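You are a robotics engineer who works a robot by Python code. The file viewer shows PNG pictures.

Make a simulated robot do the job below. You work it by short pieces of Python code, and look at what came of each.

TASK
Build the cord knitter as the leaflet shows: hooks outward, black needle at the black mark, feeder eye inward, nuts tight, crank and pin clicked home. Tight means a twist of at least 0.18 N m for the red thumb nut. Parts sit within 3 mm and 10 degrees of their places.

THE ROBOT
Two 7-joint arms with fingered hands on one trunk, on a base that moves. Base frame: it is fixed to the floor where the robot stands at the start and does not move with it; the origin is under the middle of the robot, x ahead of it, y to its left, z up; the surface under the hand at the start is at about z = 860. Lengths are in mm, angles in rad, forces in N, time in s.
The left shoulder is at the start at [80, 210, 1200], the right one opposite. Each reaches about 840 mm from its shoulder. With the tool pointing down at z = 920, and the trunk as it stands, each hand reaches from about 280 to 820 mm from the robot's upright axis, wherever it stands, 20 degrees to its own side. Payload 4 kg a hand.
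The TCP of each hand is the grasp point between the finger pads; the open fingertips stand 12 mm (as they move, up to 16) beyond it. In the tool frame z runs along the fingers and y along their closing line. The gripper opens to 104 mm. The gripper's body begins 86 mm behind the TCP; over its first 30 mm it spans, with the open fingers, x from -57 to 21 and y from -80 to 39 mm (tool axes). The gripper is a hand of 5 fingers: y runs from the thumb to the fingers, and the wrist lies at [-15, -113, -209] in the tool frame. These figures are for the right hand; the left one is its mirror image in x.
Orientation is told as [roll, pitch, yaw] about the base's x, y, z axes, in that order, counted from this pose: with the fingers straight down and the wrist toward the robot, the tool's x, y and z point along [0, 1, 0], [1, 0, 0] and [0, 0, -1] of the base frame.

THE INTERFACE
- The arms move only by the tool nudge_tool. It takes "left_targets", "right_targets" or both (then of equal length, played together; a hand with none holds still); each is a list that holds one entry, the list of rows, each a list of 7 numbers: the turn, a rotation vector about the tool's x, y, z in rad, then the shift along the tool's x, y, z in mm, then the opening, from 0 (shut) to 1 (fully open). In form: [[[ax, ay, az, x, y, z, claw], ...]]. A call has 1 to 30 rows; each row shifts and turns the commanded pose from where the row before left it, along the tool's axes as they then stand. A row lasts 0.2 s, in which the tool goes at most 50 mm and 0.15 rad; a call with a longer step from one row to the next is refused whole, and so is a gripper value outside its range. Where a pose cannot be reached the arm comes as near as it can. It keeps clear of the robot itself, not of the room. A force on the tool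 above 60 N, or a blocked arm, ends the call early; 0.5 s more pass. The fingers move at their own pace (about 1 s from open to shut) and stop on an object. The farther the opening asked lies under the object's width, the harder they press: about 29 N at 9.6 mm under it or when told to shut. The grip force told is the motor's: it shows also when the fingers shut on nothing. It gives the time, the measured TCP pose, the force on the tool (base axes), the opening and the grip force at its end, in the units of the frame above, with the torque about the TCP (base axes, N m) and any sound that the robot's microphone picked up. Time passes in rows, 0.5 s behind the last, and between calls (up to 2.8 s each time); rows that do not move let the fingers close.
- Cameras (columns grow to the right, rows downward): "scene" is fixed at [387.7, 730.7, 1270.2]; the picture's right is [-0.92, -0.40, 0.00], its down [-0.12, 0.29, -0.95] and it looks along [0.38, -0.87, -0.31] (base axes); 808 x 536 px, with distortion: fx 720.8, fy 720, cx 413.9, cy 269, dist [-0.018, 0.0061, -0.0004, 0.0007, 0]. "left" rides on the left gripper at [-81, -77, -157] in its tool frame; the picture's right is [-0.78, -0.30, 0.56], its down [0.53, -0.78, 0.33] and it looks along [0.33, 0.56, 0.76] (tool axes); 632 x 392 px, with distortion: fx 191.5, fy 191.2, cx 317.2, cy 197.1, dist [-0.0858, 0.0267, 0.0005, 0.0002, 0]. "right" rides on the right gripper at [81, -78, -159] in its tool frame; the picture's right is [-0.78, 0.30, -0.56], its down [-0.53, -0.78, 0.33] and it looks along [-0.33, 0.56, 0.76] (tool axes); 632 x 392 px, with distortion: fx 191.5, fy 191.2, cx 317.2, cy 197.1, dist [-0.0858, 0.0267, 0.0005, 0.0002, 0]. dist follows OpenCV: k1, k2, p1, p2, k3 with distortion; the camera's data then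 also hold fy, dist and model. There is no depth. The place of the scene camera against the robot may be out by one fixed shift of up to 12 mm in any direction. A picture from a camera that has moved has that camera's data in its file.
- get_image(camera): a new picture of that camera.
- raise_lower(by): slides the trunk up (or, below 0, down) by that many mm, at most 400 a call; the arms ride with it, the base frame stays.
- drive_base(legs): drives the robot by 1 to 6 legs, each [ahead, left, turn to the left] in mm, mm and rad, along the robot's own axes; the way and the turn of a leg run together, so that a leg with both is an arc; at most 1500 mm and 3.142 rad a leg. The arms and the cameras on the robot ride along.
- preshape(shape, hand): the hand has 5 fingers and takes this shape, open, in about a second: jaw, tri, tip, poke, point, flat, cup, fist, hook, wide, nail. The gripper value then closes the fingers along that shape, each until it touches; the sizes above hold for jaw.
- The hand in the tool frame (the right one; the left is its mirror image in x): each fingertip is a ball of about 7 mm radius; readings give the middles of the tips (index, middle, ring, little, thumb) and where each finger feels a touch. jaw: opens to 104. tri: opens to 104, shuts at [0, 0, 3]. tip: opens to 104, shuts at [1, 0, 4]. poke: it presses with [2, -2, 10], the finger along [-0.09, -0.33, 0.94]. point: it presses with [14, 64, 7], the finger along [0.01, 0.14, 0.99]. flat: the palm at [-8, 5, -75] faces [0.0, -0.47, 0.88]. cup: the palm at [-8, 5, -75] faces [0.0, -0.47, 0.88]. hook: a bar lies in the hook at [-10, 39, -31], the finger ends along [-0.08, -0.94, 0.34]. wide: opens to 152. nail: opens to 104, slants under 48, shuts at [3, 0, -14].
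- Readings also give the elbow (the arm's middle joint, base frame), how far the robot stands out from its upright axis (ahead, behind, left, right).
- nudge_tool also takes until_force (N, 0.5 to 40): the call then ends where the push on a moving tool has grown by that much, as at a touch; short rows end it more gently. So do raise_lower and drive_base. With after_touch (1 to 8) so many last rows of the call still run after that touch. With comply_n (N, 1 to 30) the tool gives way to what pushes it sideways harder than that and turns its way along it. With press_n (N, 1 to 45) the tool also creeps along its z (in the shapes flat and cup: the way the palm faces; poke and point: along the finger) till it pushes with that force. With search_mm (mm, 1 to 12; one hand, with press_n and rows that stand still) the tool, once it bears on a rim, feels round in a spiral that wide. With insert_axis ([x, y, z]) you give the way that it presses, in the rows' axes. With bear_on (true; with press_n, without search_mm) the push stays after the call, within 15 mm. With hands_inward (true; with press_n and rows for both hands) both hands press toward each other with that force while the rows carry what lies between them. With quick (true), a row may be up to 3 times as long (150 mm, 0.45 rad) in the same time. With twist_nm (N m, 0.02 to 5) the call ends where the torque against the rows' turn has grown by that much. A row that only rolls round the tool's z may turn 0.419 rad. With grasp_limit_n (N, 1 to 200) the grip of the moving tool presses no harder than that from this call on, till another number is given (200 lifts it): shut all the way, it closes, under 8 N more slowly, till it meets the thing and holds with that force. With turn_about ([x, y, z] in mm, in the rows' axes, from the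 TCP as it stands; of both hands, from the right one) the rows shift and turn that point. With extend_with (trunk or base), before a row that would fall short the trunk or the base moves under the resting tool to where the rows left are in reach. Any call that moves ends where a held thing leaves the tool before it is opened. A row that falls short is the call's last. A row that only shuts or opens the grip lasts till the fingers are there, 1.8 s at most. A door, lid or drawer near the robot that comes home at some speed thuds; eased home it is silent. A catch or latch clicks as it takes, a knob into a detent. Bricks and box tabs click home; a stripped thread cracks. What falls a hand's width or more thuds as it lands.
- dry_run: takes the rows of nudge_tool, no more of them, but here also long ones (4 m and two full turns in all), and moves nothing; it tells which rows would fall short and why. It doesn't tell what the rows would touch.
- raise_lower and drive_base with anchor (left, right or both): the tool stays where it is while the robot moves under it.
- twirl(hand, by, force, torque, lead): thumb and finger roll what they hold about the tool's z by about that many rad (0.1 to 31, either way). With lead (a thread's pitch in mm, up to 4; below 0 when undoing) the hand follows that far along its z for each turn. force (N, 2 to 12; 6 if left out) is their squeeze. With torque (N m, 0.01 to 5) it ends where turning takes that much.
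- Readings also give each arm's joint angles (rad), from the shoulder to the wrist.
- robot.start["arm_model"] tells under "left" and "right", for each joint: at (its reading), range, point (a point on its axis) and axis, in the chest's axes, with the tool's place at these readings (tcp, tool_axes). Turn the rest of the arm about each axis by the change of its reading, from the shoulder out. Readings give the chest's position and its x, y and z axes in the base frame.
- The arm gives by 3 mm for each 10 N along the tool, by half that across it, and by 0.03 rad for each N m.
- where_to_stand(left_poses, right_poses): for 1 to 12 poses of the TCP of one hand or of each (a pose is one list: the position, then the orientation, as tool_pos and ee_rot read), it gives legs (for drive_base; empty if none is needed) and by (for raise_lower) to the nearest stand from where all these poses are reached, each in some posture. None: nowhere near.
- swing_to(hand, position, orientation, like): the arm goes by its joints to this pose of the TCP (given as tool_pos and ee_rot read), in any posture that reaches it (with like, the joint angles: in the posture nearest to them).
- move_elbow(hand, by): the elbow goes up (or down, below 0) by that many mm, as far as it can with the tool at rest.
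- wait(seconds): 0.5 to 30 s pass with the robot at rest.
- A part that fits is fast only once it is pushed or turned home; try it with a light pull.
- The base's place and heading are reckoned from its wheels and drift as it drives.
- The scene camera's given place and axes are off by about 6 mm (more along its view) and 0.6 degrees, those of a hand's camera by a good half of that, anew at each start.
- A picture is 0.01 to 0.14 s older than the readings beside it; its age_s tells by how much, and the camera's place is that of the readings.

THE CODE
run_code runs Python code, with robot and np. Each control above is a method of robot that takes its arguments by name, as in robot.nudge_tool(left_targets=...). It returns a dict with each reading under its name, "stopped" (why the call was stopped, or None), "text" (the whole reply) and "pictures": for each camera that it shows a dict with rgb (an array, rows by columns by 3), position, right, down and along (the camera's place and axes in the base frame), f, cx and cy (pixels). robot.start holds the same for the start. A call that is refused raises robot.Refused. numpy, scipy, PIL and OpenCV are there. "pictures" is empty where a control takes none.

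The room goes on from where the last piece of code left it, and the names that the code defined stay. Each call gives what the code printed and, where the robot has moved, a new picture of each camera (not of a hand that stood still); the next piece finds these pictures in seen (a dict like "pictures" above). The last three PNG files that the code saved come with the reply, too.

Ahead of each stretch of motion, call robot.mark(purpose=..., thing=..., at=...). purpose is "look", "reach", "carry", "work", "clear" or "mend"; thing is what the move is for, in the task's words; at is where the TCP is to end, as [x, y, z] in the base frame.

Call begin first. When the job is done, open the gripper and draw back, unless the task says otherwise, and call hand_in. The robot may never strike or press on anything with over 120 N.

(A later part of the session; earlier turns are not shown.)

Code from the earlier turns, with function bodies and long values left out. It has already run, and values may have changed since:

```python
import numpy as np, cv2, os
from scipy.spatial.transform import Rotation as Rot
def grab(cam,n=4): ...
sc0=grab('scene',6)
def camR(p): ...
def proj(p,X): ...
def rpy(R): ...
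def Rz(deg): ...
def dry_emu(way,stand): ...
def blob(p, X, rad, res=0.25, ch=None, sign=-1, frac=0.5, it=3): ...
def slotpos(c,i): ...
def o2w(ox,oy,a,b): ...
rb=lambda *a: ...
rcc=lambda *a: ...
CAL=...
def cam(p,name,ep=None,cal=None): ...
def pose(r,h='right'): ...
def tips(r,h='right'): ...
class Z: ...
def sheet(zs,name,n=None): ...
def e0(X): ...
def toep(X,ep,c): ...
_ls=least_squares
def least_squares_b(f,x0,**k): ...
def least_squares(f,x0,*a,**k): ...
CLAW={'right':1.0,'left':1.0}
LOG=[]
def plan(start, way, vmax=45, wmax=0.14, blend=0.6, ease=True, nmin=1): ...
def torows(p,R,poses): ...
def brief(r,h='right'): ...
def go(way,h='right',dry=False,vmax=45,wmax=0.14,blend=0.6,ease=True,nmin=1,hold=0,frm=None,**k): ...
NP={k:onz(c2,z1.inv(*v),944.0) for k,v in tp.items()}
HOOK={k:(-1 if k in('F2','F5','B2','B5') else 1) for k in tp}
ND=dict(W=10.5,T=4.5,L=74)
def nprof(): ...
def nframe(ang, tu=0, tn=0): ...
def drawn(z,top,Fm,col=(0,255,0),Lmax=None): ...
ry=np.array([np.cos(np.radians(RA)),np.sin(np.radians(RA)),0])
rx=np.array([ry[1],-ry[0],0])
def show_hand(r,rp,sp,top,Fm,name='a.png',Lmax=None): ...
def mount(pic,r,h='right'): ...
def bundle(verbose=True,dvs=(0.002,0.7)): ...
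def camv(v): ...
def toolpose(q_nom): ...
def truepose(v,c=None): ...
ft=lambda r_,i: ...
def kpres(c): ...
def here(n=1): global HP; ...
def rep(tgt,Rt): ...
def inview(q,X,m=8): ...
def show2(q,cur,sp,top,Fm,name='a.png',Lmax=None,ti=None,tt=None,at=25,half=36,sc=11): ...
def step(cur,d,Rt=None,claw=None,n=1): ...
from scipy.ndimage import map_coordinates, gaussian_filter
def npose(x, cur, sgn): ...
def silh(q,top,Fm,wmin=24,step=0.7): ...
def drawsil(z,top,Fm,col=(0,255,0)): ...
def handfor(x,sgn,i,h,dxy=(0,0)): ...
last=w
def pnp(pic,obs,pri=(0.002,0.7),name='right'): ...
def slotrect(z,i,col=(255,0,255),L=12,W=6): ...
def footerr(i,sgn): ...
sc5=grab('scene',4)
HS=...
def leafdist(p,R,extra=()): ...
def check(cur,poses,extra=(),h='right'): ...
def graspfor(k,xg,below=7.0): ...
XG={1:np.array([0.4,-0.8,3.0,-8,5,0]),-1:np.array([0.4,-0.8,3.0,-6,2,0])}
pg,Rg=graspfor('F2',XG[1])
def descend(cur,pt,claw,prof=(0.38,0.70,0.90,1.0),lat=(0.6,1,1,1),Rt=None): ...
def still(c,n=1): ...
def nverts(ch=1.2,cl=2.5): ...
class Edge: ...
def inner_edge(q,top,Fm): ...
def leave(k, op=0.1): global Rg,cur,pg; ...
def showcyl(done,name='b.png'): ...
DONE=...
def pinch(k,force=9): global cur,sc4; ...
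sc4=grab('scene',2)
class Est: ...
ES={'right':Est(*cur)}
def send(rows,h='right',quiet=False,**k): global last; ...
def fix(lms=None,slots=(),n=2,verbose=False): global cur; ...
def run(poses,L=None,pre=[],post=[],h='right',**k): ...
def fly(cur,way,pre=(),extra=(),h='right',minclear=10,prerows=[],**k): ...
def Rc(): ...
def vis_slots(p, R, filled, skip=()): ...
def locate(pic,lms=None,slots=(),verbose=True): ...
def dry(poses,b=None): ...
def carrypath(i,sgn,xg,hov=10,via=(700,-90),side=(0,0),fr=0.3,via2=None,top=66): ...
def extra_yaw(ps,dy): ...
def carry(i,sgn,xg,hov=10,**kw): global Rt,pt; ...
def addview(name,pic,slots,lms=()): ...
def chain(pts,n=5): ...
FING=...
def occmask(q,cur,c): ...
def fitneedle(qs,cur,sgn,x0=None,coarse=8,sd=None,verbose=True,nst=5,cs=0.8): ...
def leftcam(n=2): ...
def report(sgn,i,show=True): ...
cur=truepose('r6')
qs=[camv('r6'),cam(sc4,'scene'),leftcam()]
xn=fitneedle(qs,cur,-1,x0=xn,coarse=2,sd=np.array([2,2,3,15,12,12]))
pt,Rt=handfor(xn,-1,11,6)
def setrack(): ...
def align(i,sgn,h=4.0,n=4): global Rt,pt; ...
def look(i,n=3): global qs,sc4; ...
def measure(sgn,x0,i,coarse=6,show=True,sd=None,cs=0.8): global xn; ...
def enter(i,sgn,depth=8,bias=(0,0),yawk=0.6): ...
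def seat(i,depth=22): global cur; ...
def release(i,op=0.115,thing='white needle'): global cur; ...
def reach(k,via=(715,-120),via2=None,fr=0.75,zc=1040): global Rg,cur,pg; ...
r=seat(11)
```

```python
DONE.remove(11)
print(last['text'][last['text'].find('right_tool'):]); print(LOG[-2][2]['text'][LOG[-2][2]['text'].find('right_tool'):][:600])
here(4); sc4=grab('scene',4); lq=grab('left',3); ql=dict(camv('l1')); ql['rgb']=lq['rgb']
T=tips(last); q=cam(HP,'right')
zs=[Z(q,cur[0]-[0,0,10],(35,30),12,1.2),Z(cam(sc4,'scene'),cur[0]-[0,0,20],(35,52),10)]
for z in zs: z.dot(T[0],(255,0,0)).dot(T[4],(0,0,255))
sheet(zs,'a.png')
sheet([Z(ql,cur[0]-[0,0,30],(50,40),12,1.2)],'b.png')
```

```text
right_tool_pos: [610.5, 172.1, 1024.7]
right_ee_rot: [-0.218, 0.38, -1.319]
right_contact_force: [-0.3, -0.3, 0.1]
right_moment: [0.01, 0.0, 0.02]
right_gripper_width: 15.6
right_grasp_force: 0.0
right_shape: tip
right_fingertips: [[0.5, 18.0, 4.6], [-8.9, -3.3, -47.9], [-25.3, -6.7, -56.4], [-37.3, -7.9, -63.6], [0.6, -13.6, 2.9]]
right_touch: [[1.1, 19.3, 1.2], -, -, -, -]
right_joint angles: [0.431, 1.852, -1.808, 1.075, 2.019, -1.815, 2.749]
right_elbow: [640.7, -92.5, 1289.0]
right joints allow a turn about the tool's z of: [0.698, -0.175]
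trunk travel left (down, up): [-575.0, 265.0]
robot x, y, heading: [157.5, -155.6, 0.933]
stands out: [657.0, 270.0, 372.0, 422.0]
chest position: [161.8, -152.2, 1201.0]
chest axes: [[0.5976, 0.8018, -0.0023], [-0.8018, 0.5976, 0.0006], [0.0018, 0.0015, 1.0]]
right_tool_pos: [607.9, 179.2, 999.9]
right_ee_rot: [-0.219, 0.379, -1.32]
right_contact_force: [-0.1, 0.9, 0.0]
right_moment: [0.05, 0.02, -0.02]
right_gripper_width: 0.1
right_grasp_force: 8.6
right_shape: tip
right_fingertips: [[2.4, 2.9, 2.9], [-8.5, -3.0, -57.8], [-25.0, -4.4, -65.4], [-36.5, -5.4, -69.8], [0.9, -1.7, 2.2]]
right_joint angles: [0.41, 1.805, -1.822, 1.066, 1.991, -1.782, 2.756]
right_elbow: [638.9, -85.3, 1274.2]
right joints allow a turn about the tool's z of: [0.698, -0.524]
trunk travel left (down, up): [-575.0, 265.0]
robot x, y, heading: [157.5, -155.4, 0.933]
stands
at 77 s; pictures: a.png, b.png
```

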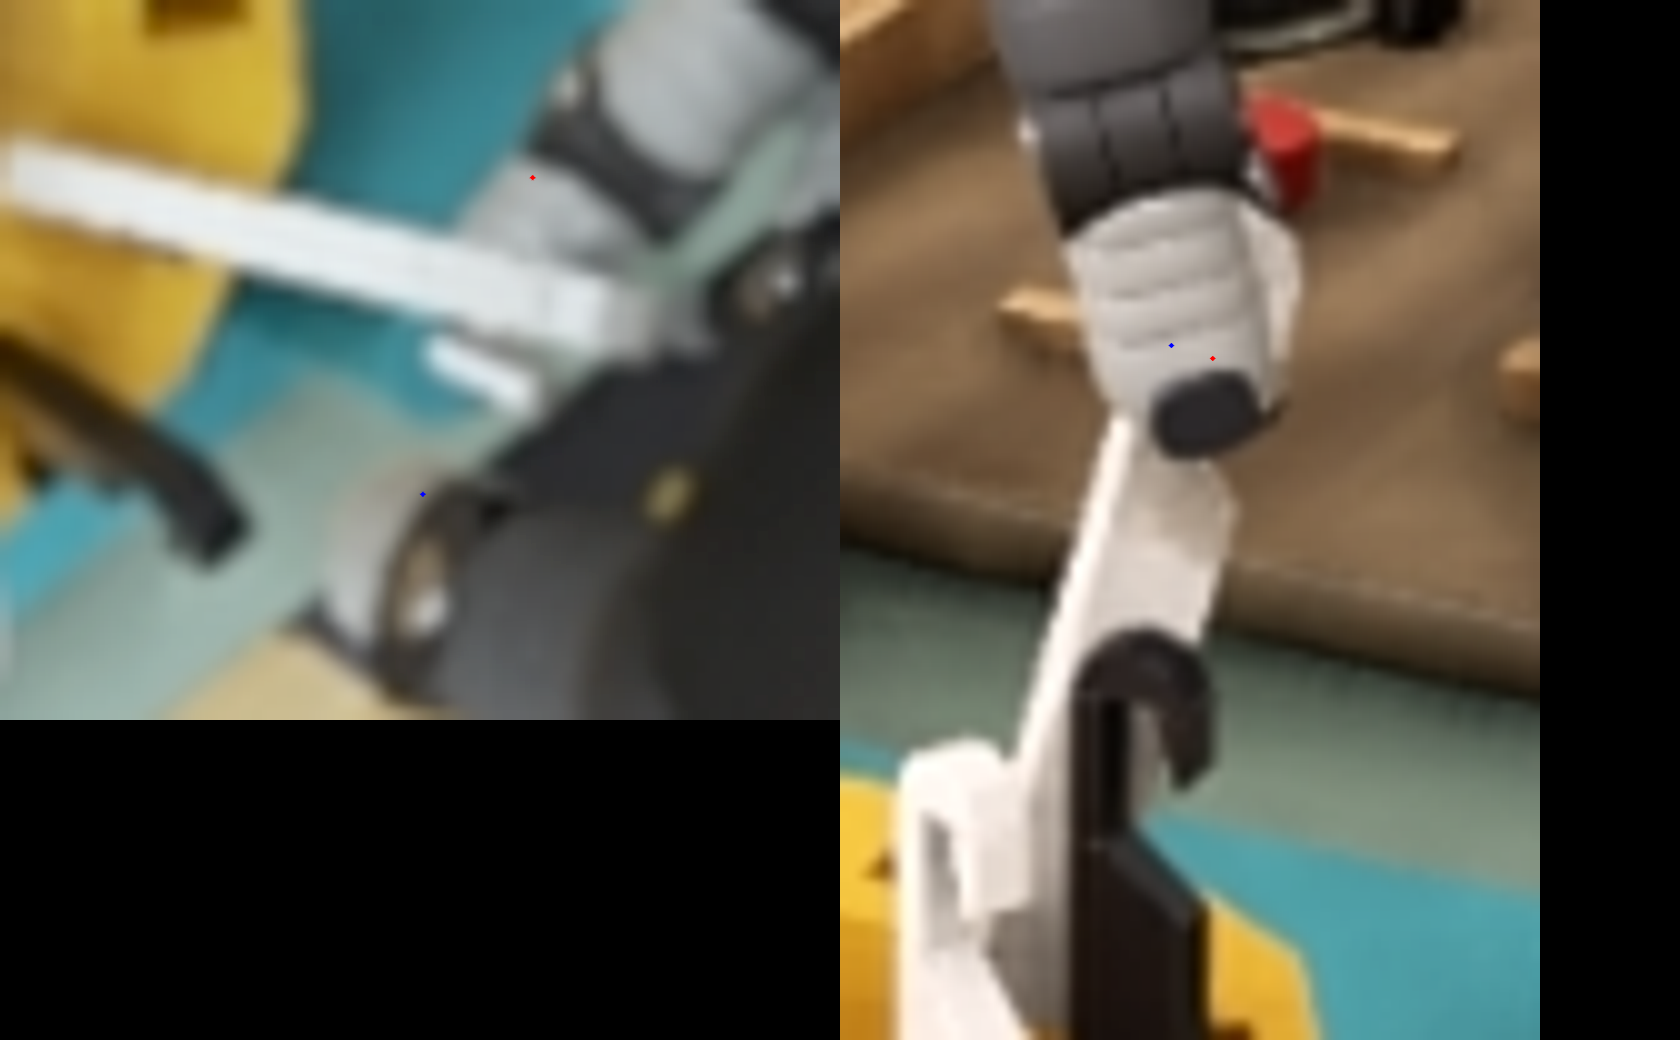

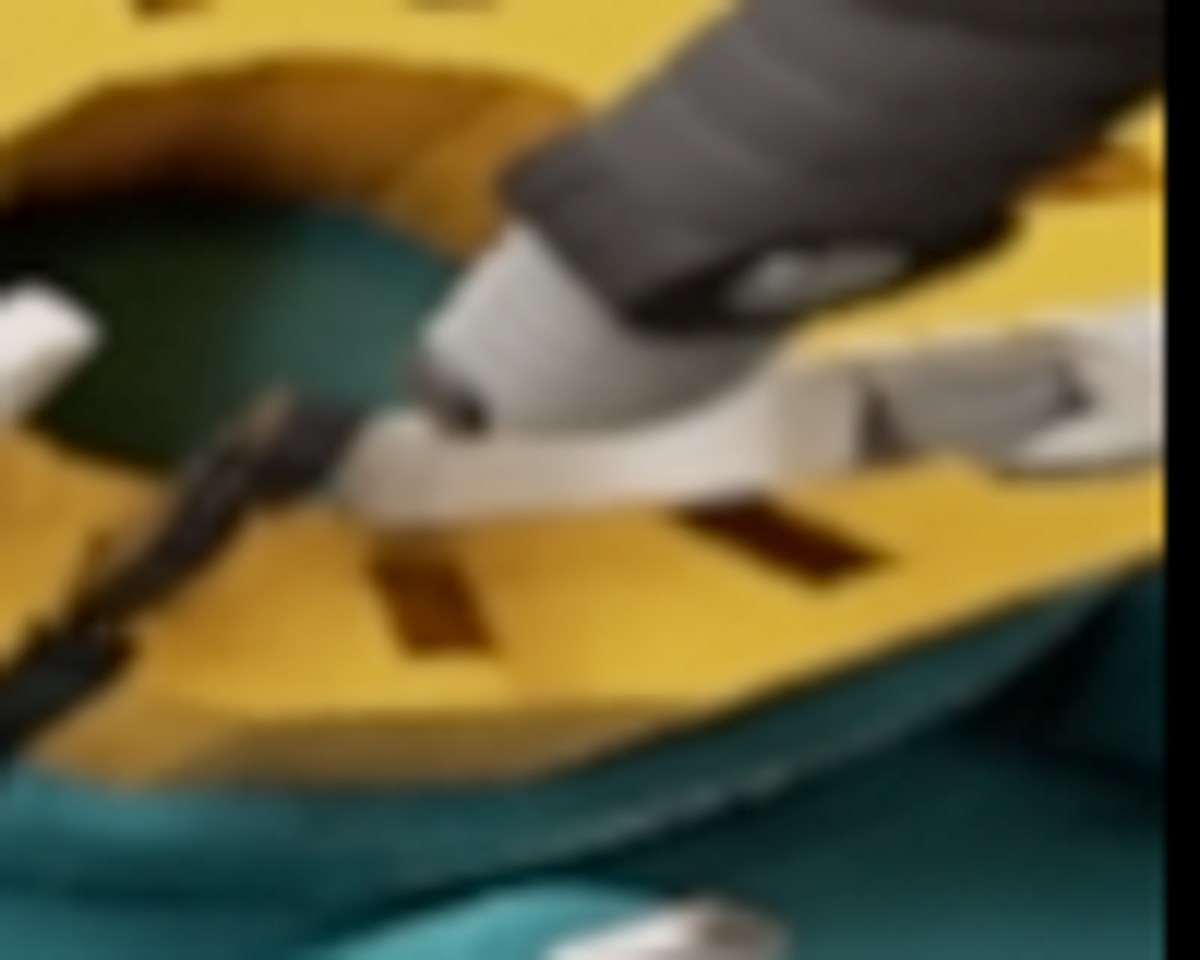

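```python
import copy
CAL0=copy.deepcopy(CAL); BASEL=['c1','c2','c3','pinhole','shaft','socket','stud1','stud2','stud3']
def basemove(m,X):
    c=CAL0['cyl'][:3]; return (np.array(X)-c)@Rz(m[2]).T+c+[m[0],m[1],0]
BM=np.zeros(3)
def setbase(m):
    global BM
    BM=np.array(m,float); CAL['cyl']=CAL0['cyl']+[m[0],m[1],0,m[2],0]
    for n in BASEL: CAL['L'][n]=basemove(m,CAL0['L'][n])
# photometric tracking of the base plate and cylinder in the scene picture
def basepts():
    c=CAL0['cyl']; P=[]
    for j in range(12):
        Fs=nframe(c[3]-30*j); s=slotpos(c,j)
        if j in(2,3,4,5,6,7,8): P+=[(s+a*Fs[:,0]+b*Fs[:,1],'s%d'%j) for a in np.arange(-8,8.1,1) for b in np.arange(-5,5.1,1)]
    L=CAL0['L']; z=881.6
    for a,b,t0,t1,nm in[('c2','c3',0.02,0.55,'front'),('c2','c1',0.02,0.13,'rightedge')]:
        e=L[b]-L[a]; e[2]=0; n=np.array([-e[1],e[0],0])/np.linalg.norm(e)
        P+=[(np.r_[L[a][:2],z]+t*e+d*n,nm) for t in np.linspace(t0,t1,40) for d in np.arange(-3,3.1,1)]
    c4=L['c1']+L['c3']-L['c2']; e=L['c3']-c4; e[2]=0; n=np.array([-e[1],e[0],0])/np.linalg.norm(e)
    P+=[(np.r_[c4[:2],z]+t*e+d*n,'left') for t in np.linspace(0.0,0.3,40) for d in np.arange(-4,4.1,1)]
    rs=camR(cam(sc0,'scene'))[0]
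    for nm,hs in(('stud1',(-45,-85)),('stud2',(-45,-80))):
        P+=[(L[nm]+[0,0,h]+d*rs,nm) for h in np.linspace(*hs,15) for d in np.r_[np.arange(-12,-5,1.),np.arange(6,13,1.)]]
    return np.array([p[0] for p in P]),np.array([p[1] for p in P])
BP,BG=basepts()
def samp(q,X):
    uv=proj(q,X).astype('f4'); im=cv2.GaussianBlur(q['rgb'].astype('f4'),(0,0),0.7); u=uv.T[::-1]
    return np.stack([map_coordinates(im[...,i],u,order=1) for i in range(3)],1)
BREF=samp(cam(sc0,'scene'),BP)
def trackbase(sp,skip=(),apply=True):
    q=cam(sp,'scene'); gs=[g for g in np.unique(BG) if g not in skip and not(g[0]=='s' and g[1].isdigit() and int(g[1:]) in DONE)]
    im=cv2.GaussianBlur(q['rgb'].astype('f4'),(0,0),0.7)
    def f(m,det=False):
        u=proj(q,basemove(m,BP)).T[::-1]; v=np.stack([map_coordinates(im[...,i],u,order=1) for i in range(3)],1); o={}
        for g in gs:
            k=BG==g; a=v[k]-v[k].mean(0); b=BREF[k]-BREF[k].mean(0); o[g]=(a/np.linalg.norm(a)-b/np.linalg.norm(b)).ravel()
        return {g:round(float(np.linalg.norm(e)),2) for g,e in o.items()} if det else np.concatenate(list(o.values()))
    m=BM.copy()
    for it in range(2):
        m=_ls(f,m+1e-3,diff_step=None,x_scale=[1,1,0.5],jac=lambda x:np.stack([(f(x+d)-f(x-d))/(2*d.sum()) for d in np.diag([.2,.2,.1])],1)).x; D=f(m,True)
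        if it==0: gs=[g for g in gs if D[g]<max(0.35,1.8*np.median(list(D.values())))]
    print('base',m,'change',m-BM,{str(k):v for k,v in D.items()})
    if apply: setbase(m)
    return m
trackbase(sc5,apply=False); trackbase(sc4)
q=fix(lms=['pinhole'],slots=(2,3,4,5,6,7,8,9,10),n=3,verbose=True); qs=[q,cam(sc4,'scene'),leftcam()]
_F=FING.copy(); FING=np.vstack([_F[:15]+[0,11,0,0],_F[15:30]-[0,6,0,0],_F[30:]])
xn=fitneedle(qs,cur,-1,x0=np.array([0,16,0,-10,18,-7.]),coarse=7,sd=np.array([3,3,3,15,12,12]),cs=1.0); report(-1,11)
```

```text
base [ 0.01 -0.11  0.01] change [ 0.01 -0.11  0.01] {'front': 0.15, 'left': 0.09, 'rightedge': 0.09, 's2': 0.04, 's3': 0.04, 's4': 0.07, 's5': 0.05, 's6': 0.06, 's7': 0.04, 's8': 0.05, 'stud1': 0.03, 'stud2': 0.29}
base [-0.03 -2.51  0.56] change [-0.03 -2.51  0.56] {'front': 0.18, 'left': 0.17, 'rightedge': 0.14, 's2': 0.09, 's3': 0.1, 's4': 0.1, 's5': 0.12, 's6': 0.15, 's7': 0.06, 's8': 0.07, 'stud1': 0.1}
pnp [0.08 0.04 0.02] [ 1.   -0.91 -1.02] res {'pinhole': 0.16, 2: 0.09, 3: 0.12, 4: 0.12, 5: 0.27, 6: 0.1, 7: 0.15, 8: 0.23, 9: 0.09, 10: 0.11}
left shift [ 0.31 -0.13] 6
x [ -2.82   8.29  -3.98 -15.65  23.84 -19.76] scores [12.82  9.26  8.35] foot in tool [27.97 21.49 58.05]
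foot - slot: world [12.49  7.79  5.75] radial,tangent [-14.64  -1.57] lean r,t [-15.07  -7.36] yaw err 6.4
at 77 s; pictures: a.png
```

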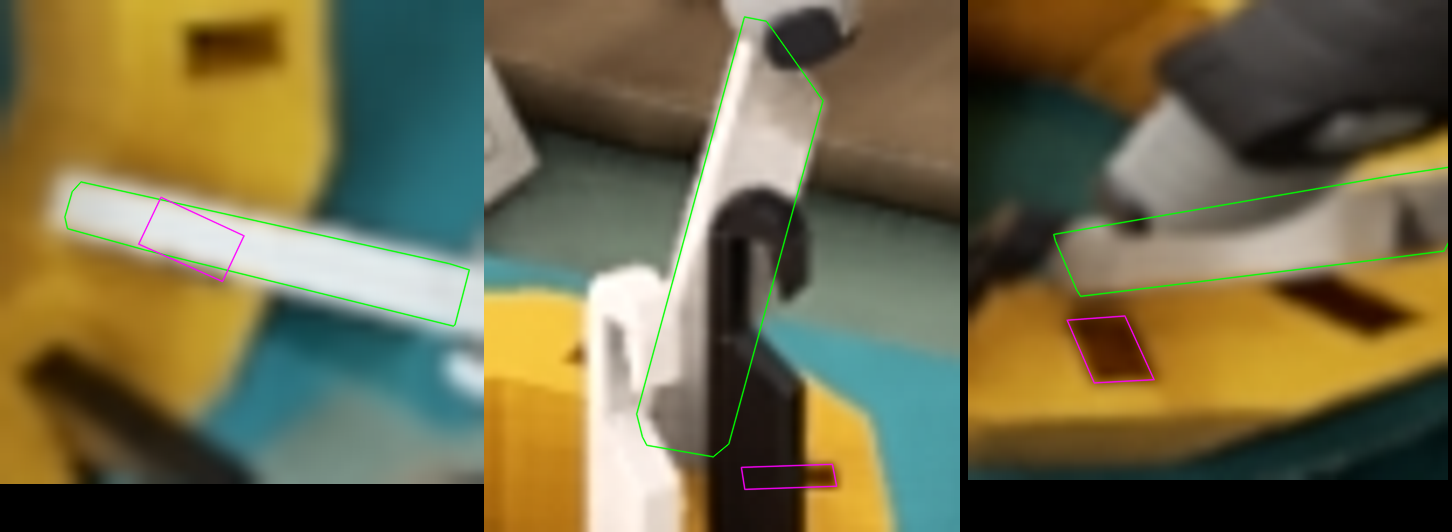

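```python
print(cur[0],np.degrees(rpy(cur[1])),last['right_tool_pos'],last['t'],toolpose(HP)[0])
top,Fm=npose(xn,cur,-1)
zs=[Z(qs[0],cur[0]+cur[1]@[0,3,6],(30,30),13,1.2),Z(qs[1],cur[0]-[0,0,8],(30,30),13)]
for z in zs:
    drawn(z,top,Fm); z.ball(cur[0]+cur[1]@ft(last,0),6.3,(255,0,0)).ball(cur[0]+cur[1]@ft(last,4),7.3,(0,0,255))
sheet(zs,'a.png')
z=Z(qs[2],(595,180),(37,30),18,1.2); drawn(z,top,Fm); z.ball(cur[0]+cur[1]@ft(last,0),6.3,(255,0,0)).ball(cur[0]+cur[1]@ft(last,4),7.3,(0,0,255)); sheet([z],'b.png')
print('index in needle frame',Fm.T@(cur[0]+cur[1]@ft(last,0)-top))
```

```text
[ 609.5   173.67 1024.56] [-12.72  21.65 -75.62] [610.5, 172.1, 1024.7] 72.0 [ 608.36  174.85 1025.59]
index in needle frame [ 3.8   6.89 17.32]
at 77 s; pictures: a.png, b.png
```

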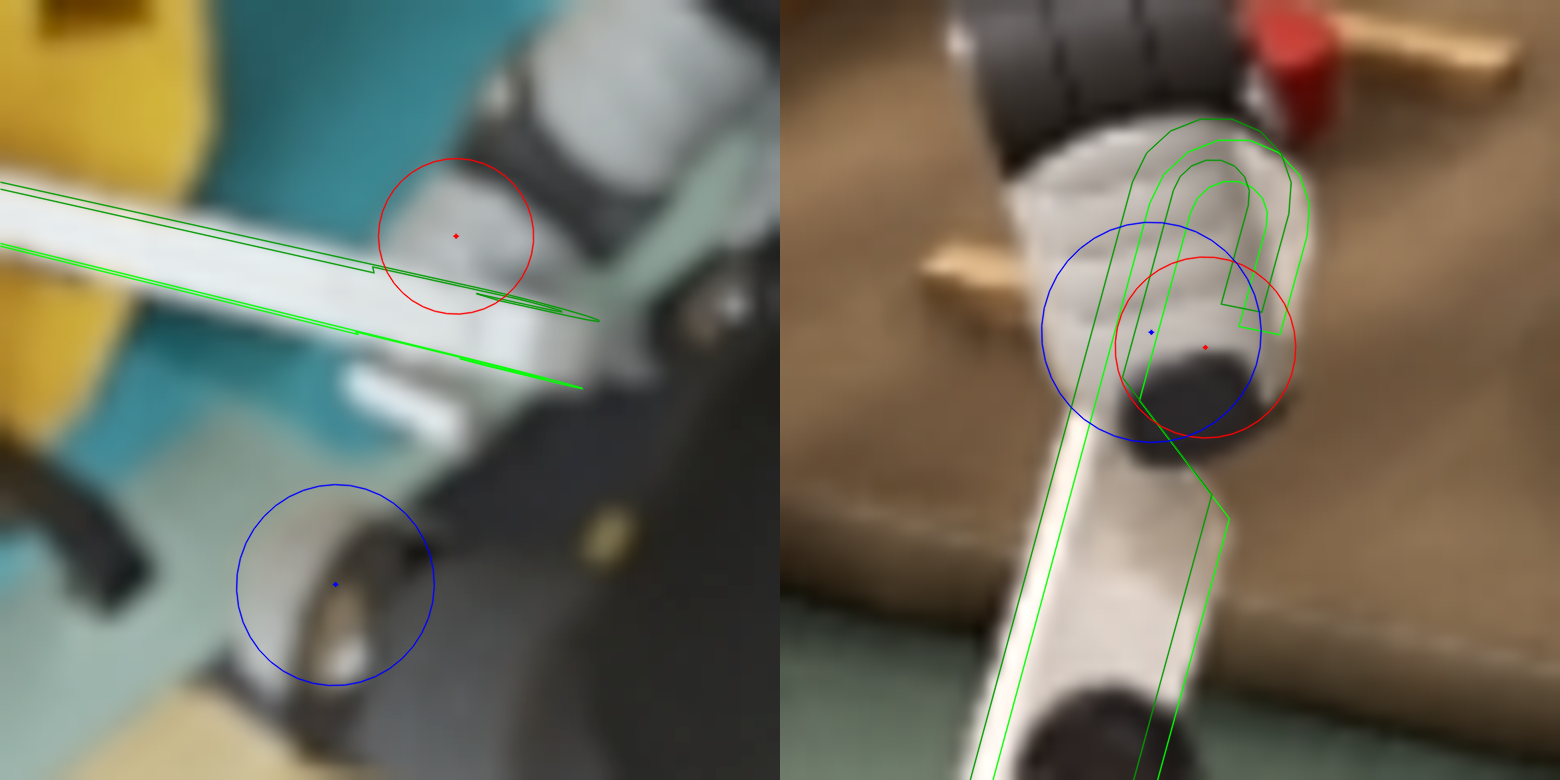

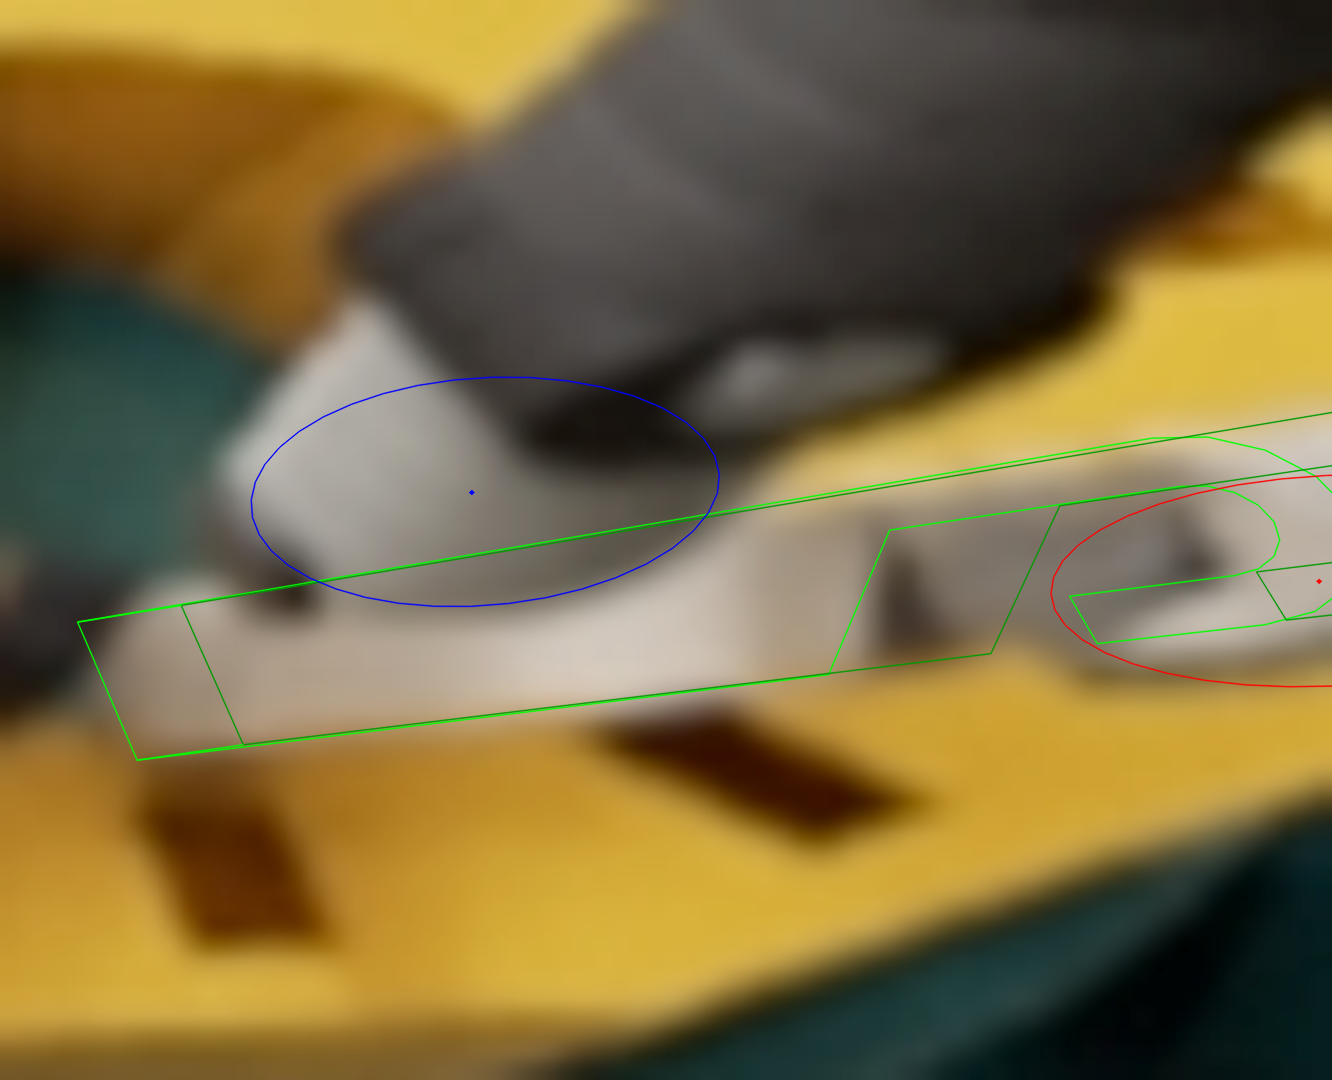

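```python
pt,Rt=handfor(xn,-1,11,6); print(pt,np.degrees(rpy(Rt)),np.degrees(Rot.from_matrix(cur[1].T@Rt).as_rotvec()))
ps=plan((cur[0],cur[1],0.115),[(pt,Rt,0.115)],wmax=0.08); u=nframe(CAL['cyl'][3]-330)[:,0]
print(dry(ps+[(pt-[0,0,32],Rt,0.115),(pt-[0,0,38]+12*u,Rt,0.115),(pt+[0,0,10]+14*u,Rt,0.115)]))
for s in np.vstack([HS,FING[:15:2]]):
    X=pt-[0,0,38]+Rt@s[:3]; print((X-slotpos(CAL['cyl'],11)).round(0),s[3],end='; ')
```

```text
[ 610.53  181.64 1025.85] [-26.4   10.79 -86.88] [ -6.58 -10.45  13.84]
every row is in reach
[-0. -2. 30.] 8.0; [-2. 21. 35.] 8.0; [  8. -15.  44.] 10.0; [ 18. -33.  59.] 12.0; [ 47. -37.  89.] 13.0; [ 29. -41. 101.] 13.0; [ 13. -41. 114.] 13.0; [ -1. -39. 128.] 13.0; [  9. -35.  63.] 11.0; [ -3. -35.  78.] 11.0; [-12. -33.  94.] 11.0; [ 36.   1. 141.] 45.0; [ 56.  43. 194.] 45.0; [ 76.  88. 247.] 52.0; [140.  73. 154.] 28.0; [17. 28. 75.] 14.0; [ 0. -8. 28.] 6.5; [  3. -15.  33.] 7.0; [  7. -22.  37.] 7.5; [ 10. -26.  41.] 7.875; [ 16. -34.  47.] 8.625; [ 19. -38.  51.] 9.0; [ 32. -39.  69.] 9.5; [ 44. -40.  87.] 10.0;
at 77 s; pictures: scene
```

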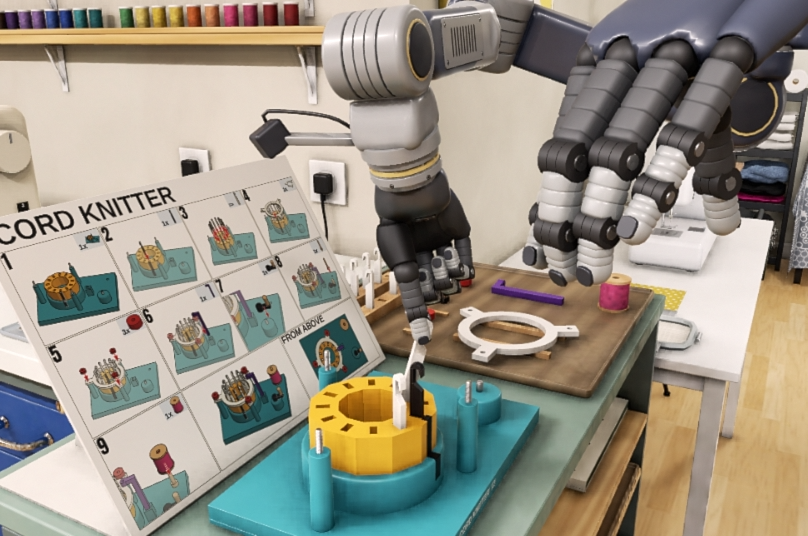

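```python
CL=0.115
pt,Rt=handfor(xn,-1,10,7); print(pt,np.degrees(rpy(Rt)))
robot.mark(purpose='mend',thing='white needle caught on the fingertip',at=(pt-[0,0,35]).tolist())
p,R=ES['right'].base(100); rv=Rot.from_matrix(R.T@Rt).as_rotvec()
top,Fm=npose(xn,(np.zeros(3),np.eye(3)),-1); f=top+ND['L']*Fm[:,2]; f0=p+R@f; f1=pt+Rt@f; poses=[]
for a,up in zip((0.03,0.2,0.42,0.64,0.84,0.96,1),(4,6,6,5,3,1,0)):
    Ra_=R@Rot.from_rotvec(rv*a).as_matrix(); poses.append((f0+a*(f1-f0)+[0,0,up]-Ra_@f,Ra_,CL))
t=dry(poses); print(t)
if 'every' in t:
    r=run(poses); print(r.get('right_touch'))
    measure(-1,xn,10,coarse=6,sd=np.array([2,2,2,15,12,12]),cs=1.0)
```

```text
[ 621.19  162.92 1026.85] [-26.4   10.79 -56.88]
every row is in reach
t 78.9 stop None pos [ 619.8  163.2 1026.7] rpy [-26.3   11.06 -56.78] F [0.4, 0.0, 0.1] M [0.0, 0.01, 0.0] w 9.9 g 0.1 elbow [579.7, -23.7, 1304.4] q [0.124, 1.892, -2.318, 0.696, 2.241, -2.0, 2.087] tips [-0.1, 13.8, 5.4] [0.6, -13.6, 2.9] {'right_touch': [[0.1, 13.7, 3.6], None, None, None, None], "right joints allow a turn about the tool's z of": [0.0, -0.175]}
[[0.1, 13.7, 3.6], None, None, None, None]
pnp [-0.01  0.27 -0.01] [ 0.79 -0.97 -0.69] res {'pinhole': 0.2, 2: 0.13, 3: 0.02, 4: 0.14, 5: 0.19, 6: 0.13, 7: 0.09, 8: 0.17, 9: 0.02, 11: 0.3}
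left shift [ 0.35 -0.22] 6
x [ -3.57   8.95  -2.62 -19.35  24.32 -17.84] scores [10.84 10.18  7.3 ] foot in tool [28.03 26.73 57.84]
foot - slot: world [ 1.69 -5.09  6.58] radial,tangent [3.26 4.26] lean r,t [0.52 3.85] yaw err -1.0
hand err [-1.07 -0.8   0.42] [-0.03  0.16  0.05] est e [-0.87 -0.49  0.25]
at 79 s; pictures: scene, right, a.png
```

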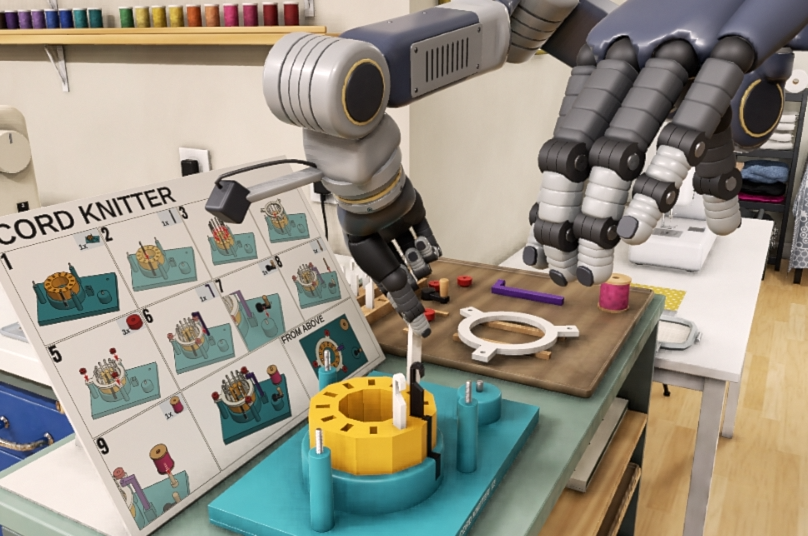

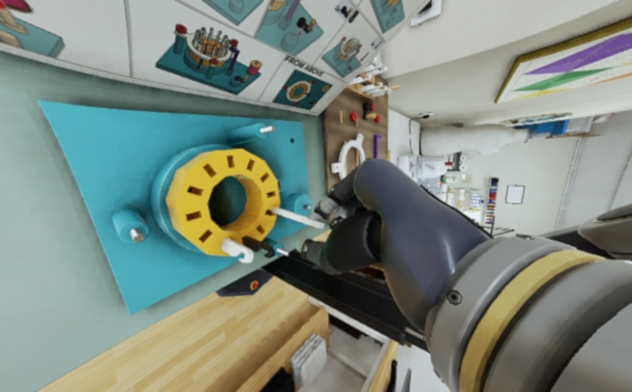

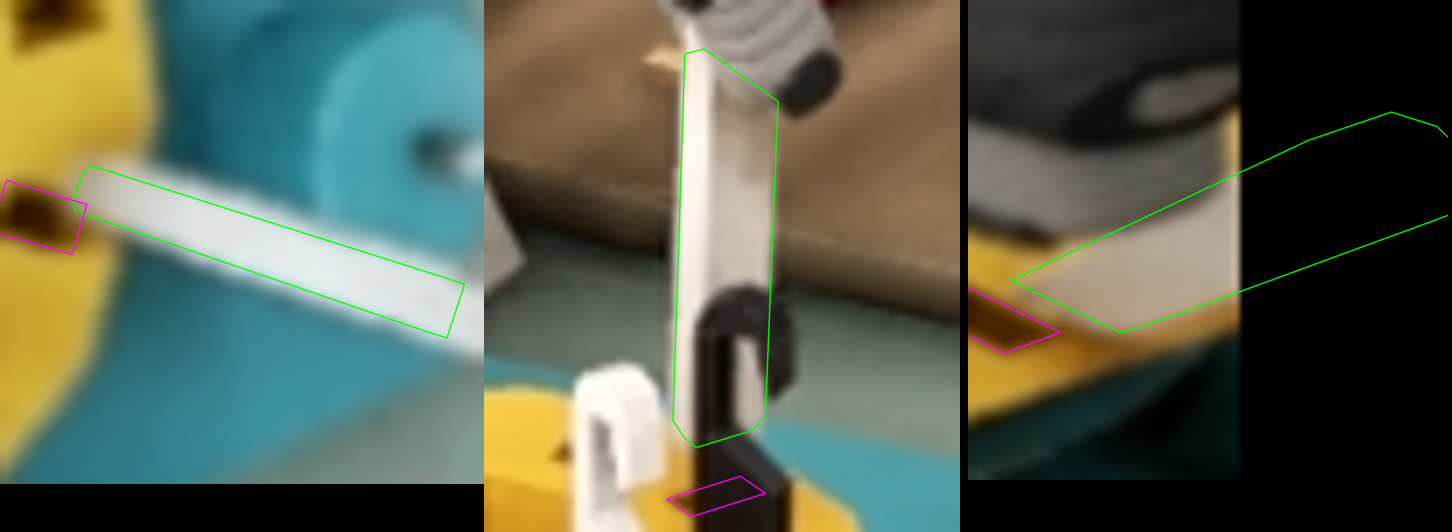

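```python
def align(i,sgn,h=4.0,n=4):
    global pt,Rt
    pt,Rt=handfor(xn,sgn,i,h); p,R=ES['right'].base(100); rv=Rot.from_matrix(R.T@Rt).as_rotvec()
    top,Fm=npose(xn,(np.zeros(3),np.eye(3)),sgn); f=top+ND['L']*Fm[:,2]; f0=p+R@f; f1=pt+Rt@f
    prof={2:(0.65,1),3:(0.45,0.85,1),4:(0.33,0.67,0.9,1),5:(0.25,0.53,0.77,0.93,1),6:(0.17,0.4,0.62,0.82,0.95,1)}[n]; poses=[]
    for a in prof:
        Ra_=R@Rot.from_rotvec(rv*a).as_matrix(); poses.append((f0+a*(f1-f0)-Ra_@f,Ra_,CLAW['right']))
    t=dry(poses)
    if 'every' not in t: raise RuntimeError(t)
    r=run(poses); print(r.get('right_touch'))
def enter(i,sgn,depth=8,bias=(0,0),yawk=0.6):
    e=footerr(i,sgn); Fs=nframe(CAL['cyl'][3]-30*i); e=e+Fs[:,:2]@np.array(bias,float); p,R=cur[0],Rc(); h=e[2]; prev=cur
    top,Fm=npose(xn,cur,sgn); ye=np.degrees(np.arcsin(Fm[:,0]@Fs[:,1])); ye=0 if abs(ye)<1.5 else ye*yawk; foot=top+ND['L']*Fm[:,2]
    zs=[0.2*(h-2),0.6*(h-2),h-2,h+0.3,h+3.5,h+depth]; ls=[0.55,0.9,1,1,1,1]
    if np.hypot(e[0],e[1])<1.5: zs=zs[1:]; ls=ls[1:]
    r=run([(foot+Rz(-ye*l)@(p-foot)+[-e[0]*l,-e[1]*l,-z],Rz(-ye*l)@R,CLAW['right']) for z,l in zip(zs,ls)],L=max(h,2)+np.hypot(e[0],e[1])/2,until_force=2.5); print(r.get('right_touch'))
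    look(i,2); print('moved',cur[0]-prev[0],'foot if rigid',footerr(i,sgn))
    eye=cur[0]+cur[1]@xn[:3]; s=slotpos(CAL['cyl'],i); d=s-eye
    Fm=nframe(CAL['cyl'][3]-30*i,*np.degrees(np.arctan(Fs[:,:2].T@d/-d[2]))); top=eye-6.5*Fm[:,2]
    sheet([slotrect(drawn(Z(k,top+48*Fm[:,2],(w,hh),sc,1.0),top,Fm,Lmax=np.linalg.norm(d)+6.5),i) for k,w,hh,sc in zip(qs,(22,34,30),(22,38,30),(11,7,8))],'a.png')
    return r
def seat(i,depth=22,uf=3):
    global cur
    eye=cur[0]+cur[1]@xn[:3]; e=slotpos(CAL['cyl'],i)-eye; dz=-e[2]-(70.5-depth); p,R=cur[0],Rc()
    poses=[(p+[b*e[0],b*e[1],-a*dz],R,CLAW['right']) for a,b in zip((0.3,0.62,0.87,1),(0.5,1,1,1))]
    r=run(poses,until_force=uf); print(r.get('right_touch'))
    here(1); cur=toolpose(HP); ES['right'].upd(cur[0],0.6); print('eye over slot',cur[0]+cur[1]@xn[:3]-slotpos(CAL['cyl'],i)); return r
align(10,-1,4.5,3)
measure(-1,xn,10,coarse=3,sd=np.array([2,2,2,15,12,12]))
```

```text
t 79.7 stop None pos [ 622.1  164.  1026. ] rpy [-27.62  14.44 -55.92] F [-0.6, -0.4, 0.1] M [-0.05, -0.01, 0.0] w 13.5 g 0.0 elbow [589.0, -28.5, 1299.7] q [0.168, 1.871, -2.227, 0.696, 2.196, -1.998, 2.054] tips [0.5, 12.9, 2.9] [0.6, -13.6, 2.9] {'right_touch': [[0.0, 14.2, 3.2], None, None, None, None], "right joints allow a turn about the tool's z of": [0.0, -0.349]}
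[[0.0, 14.2, 3.2], None, None, None, None]
pnp [0.02 0.11 0.04] [ 0.8   0.   -0.24] res {'pinhole': 0.09, 2: 0.15, 3: 0.11, 4: 0.19, 5: 0.18, 6: 0.21, 7: 0.2, 8: 0.15, 9: 0.05, 11: 0.14}
left shift [ 0.36 -0.12] 6
x [ -2.63   9.69  -1.85 -17.38  24.73 -21.11] scores [12.4   9.98  8.59] foot in tool [29.55 24.22 59.17]
foot - slot: world [-0.8   2.05  3.32] radial,tangent [-1.25 -1.82] lean r,t [-1.   -2.32] yaw err 2.7
hand err [ 0.21 -0.48 -0.02] [-0.24  0.01  0.07] est e [ 0.13 -0.36  0.01]
at 80 s; pictures: scene, right, a.png
```

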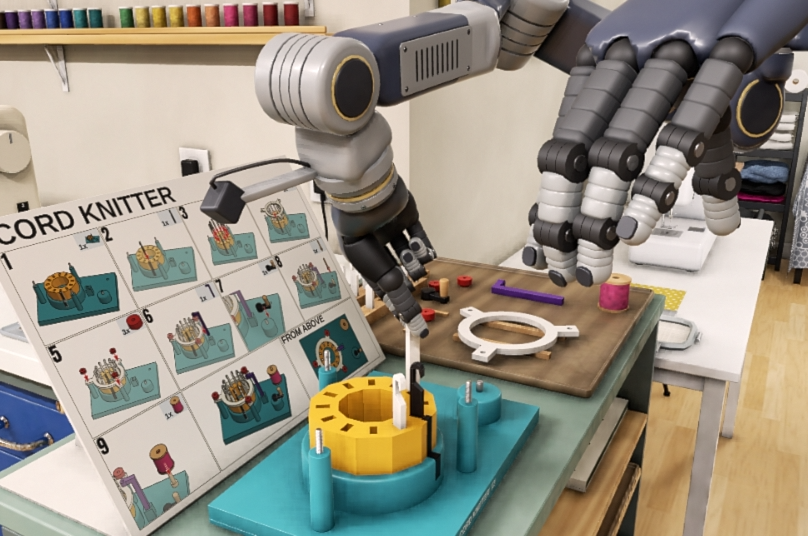

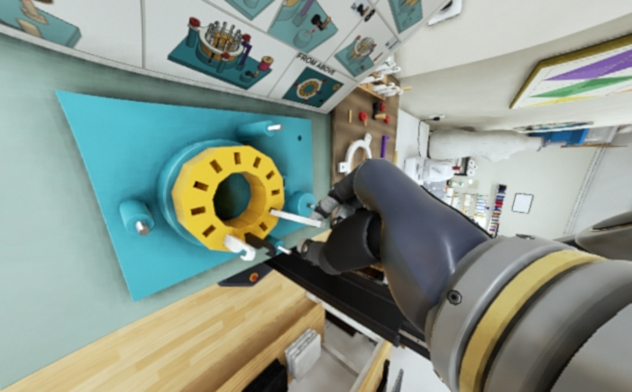

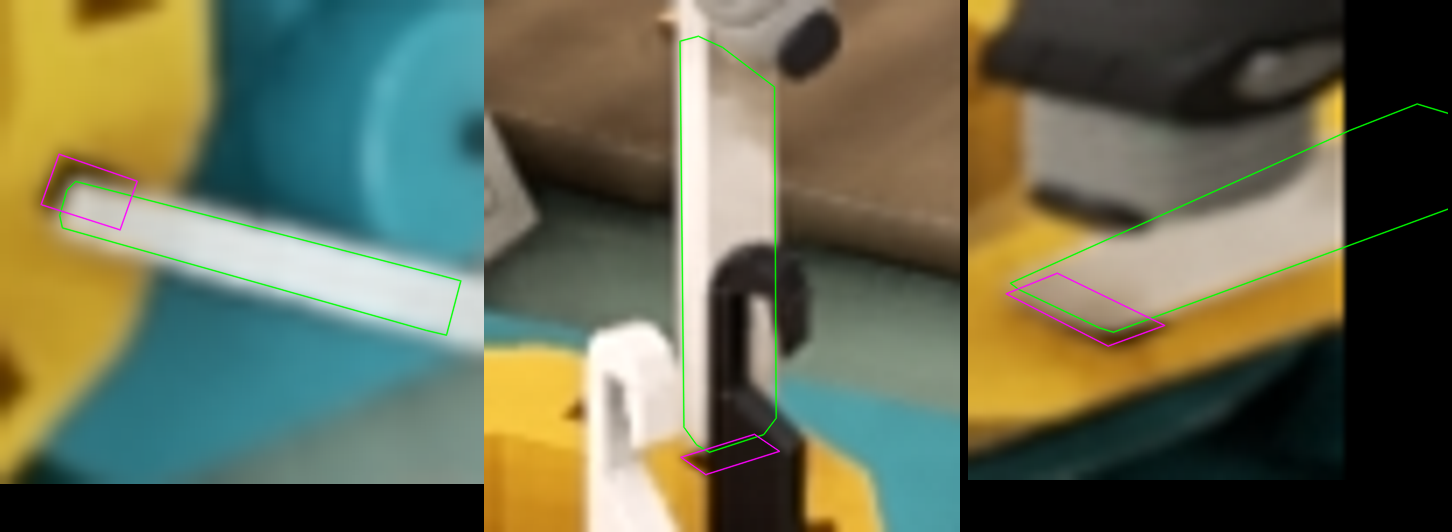

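```python
r=enter(10,-1)
```

```text
t 81.4 stop None pos [ 624.2  161.1 1014.4] rpy [-27.73  14.44 -57.7 ] F [0.3, 0.8, 1.0] M [-0.03, -0.01, 0.01] w 11.9 g 0.1 elbow [596.4, -31.1, 1290.8] q [0.185, 1.854, -2.22, 0.712, 2.197, -1.979, 2.086] tips [-0.3, 13.5, 3.9] [0.6, -13.6, 2.9] {'right_touch': [[-0.1, 13.8, 3.3], None, None, None, None], "right joints allow a turn about the tool's z of": [0.0, -0.349]}
[[-0.1, 13.8, 3.3], None, None, None, None]
pnp [ 0.03  0.1  -0.05] [ 0.16 -0.88 -0.74] res {'pinhole': 0.26, 2: 0.02, 3: 0.06, 4: 0.25, 5: 0.19, 6: 0.06, 7: 0.07, 8: 0.23, 9: 0.09}
left shift [ 0.35 -0.22] 6
moved [  0.95  -3.15 -11.18] foot if rigid [-0.11 -1.32 -7.85]
at 82 s; pictures: scene, right, a.png
```

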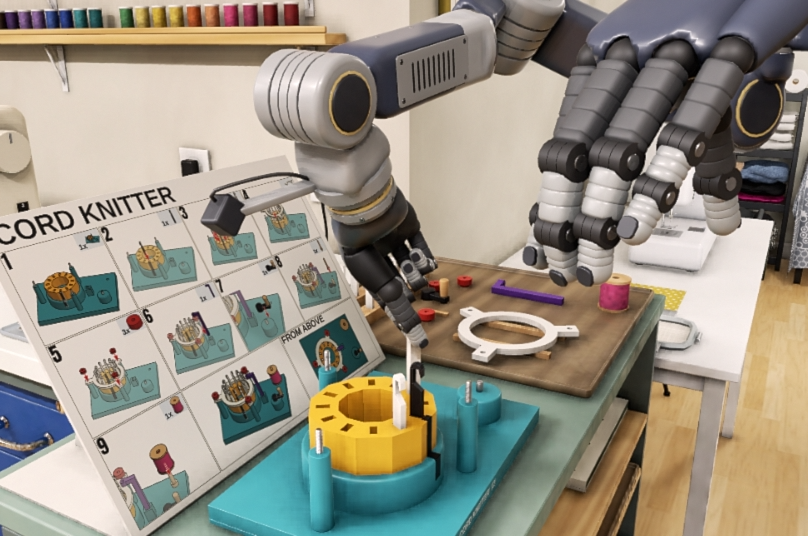

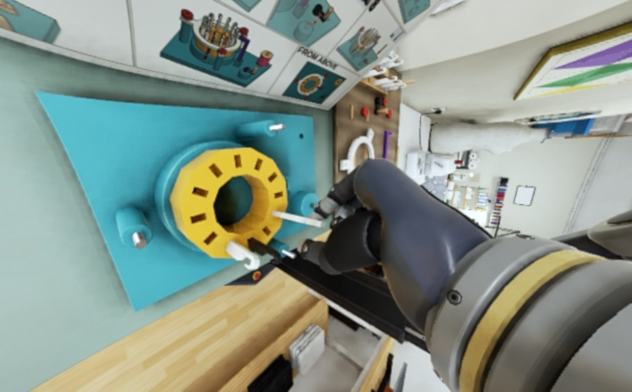

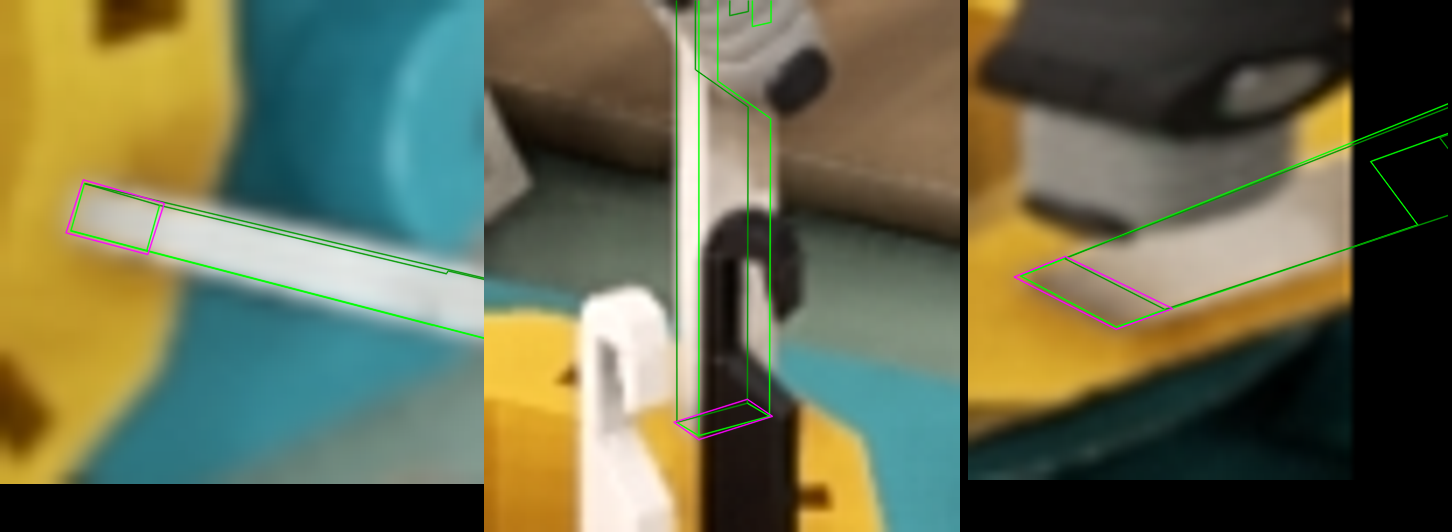

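```python
eye=cur[0]+cur[1]@xn[:3]; e=slotpos(CAL['cyl'],10)-eye; print(e); p,R=cur[0],Rc()
poses=[(p+[b*e[0],b*e[1],-a],R,CL) for a,b in zip((4,8,12,15,17,19,21,23,25),(0.4,0.8,1,1,1,1,1,1,1))]
r=run(poses,until_force=4); print(r.get('right_touch'))
look(10,2); print('eye over slot',cur[0]+cur[1]@xn[:3]-slotpos(CAL['cyl'],10)); trackbase(sc4,apply=False)
Fs=nframe(CAL['cyl'][3]-300); top=slotpos(CAL['cyl'],10)+[0,0,50]
print('index in needle frame',Fs.T@(cur[0]+cur[1]@ft(last,0)-top))
zs=[drawn(Z(k,top-[0,0,15],(w,hh),sc,1.0),top,Fs,Lmax=50).ball(cur[0]+cur[1]@ft(last,0),6.3,(255,0,0)) for k,w,hh,sc in zip(qs,(26,34),(26,38),(12,9))]; sheet(zs,'a.png')
```

```text
[ -1.54   3.84 -62.59]
t 83.5 stop stopped in row 7 (right hand): the force on the tool changed by as much as was asked; the commanded pose now lies on the row's line, as far along as the tool got pos [621.  165.2 999.9] rpy [-27.73  14.32 -57.7 ] F [-0.3, 0.9, 1.9] M [-0.06, 0.0, 0.0] w 10.7 g 0.1 elbow [597.5, -26.9, 1283.6] q [0.171, 1.819, -2.215, 0.695, 2.18, -1.963, 2.093] tips [-0.3, 13.5, 3.9] [0.6, -13.6, 2.9] {'right_touch': [[1.4, 14.8, 8.2], None, None, None, None], "right joints allow a turn about the tool's z of": [0.175, -0.349], 'stopped in row 7 (right hand)': "the force on the tool changed by as much as was asked; the commanded pose now lies on the row's line, as far along as the tool got"}
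[[1.4, 14.8, 8.2], None, None, None, None]
pnp [0.02 0.18 0.01] [ 0.23 -0.42 -0.09] res {'pinhole': 0.1, 2: 0.05, 3: 0.06, 4: 0.11, 5: 0.18, 6: 0.11, 7: 0.09, 8: 0.13, 9: 0.14}
left shift [ 0.4  -0.33] 5
eye over slot [-0.6  -0.03 47.87]
base [-0.03 -2.49  0.55] change [-0.    0.02 -0.01] {'front': 0.18, 'left': 0.18, 'rightedge': 0.14, 's2': 0.09, 's3': 0.1, 's4': 0.1, 's5': 0.11, 's6': 0.15, 's7': 0.07, 's8': 0.08, 'stud1': 0.1}
index in needle frame [1.81 1.26 9.04]
at 83 s; pictures: scene, right, a.png
```

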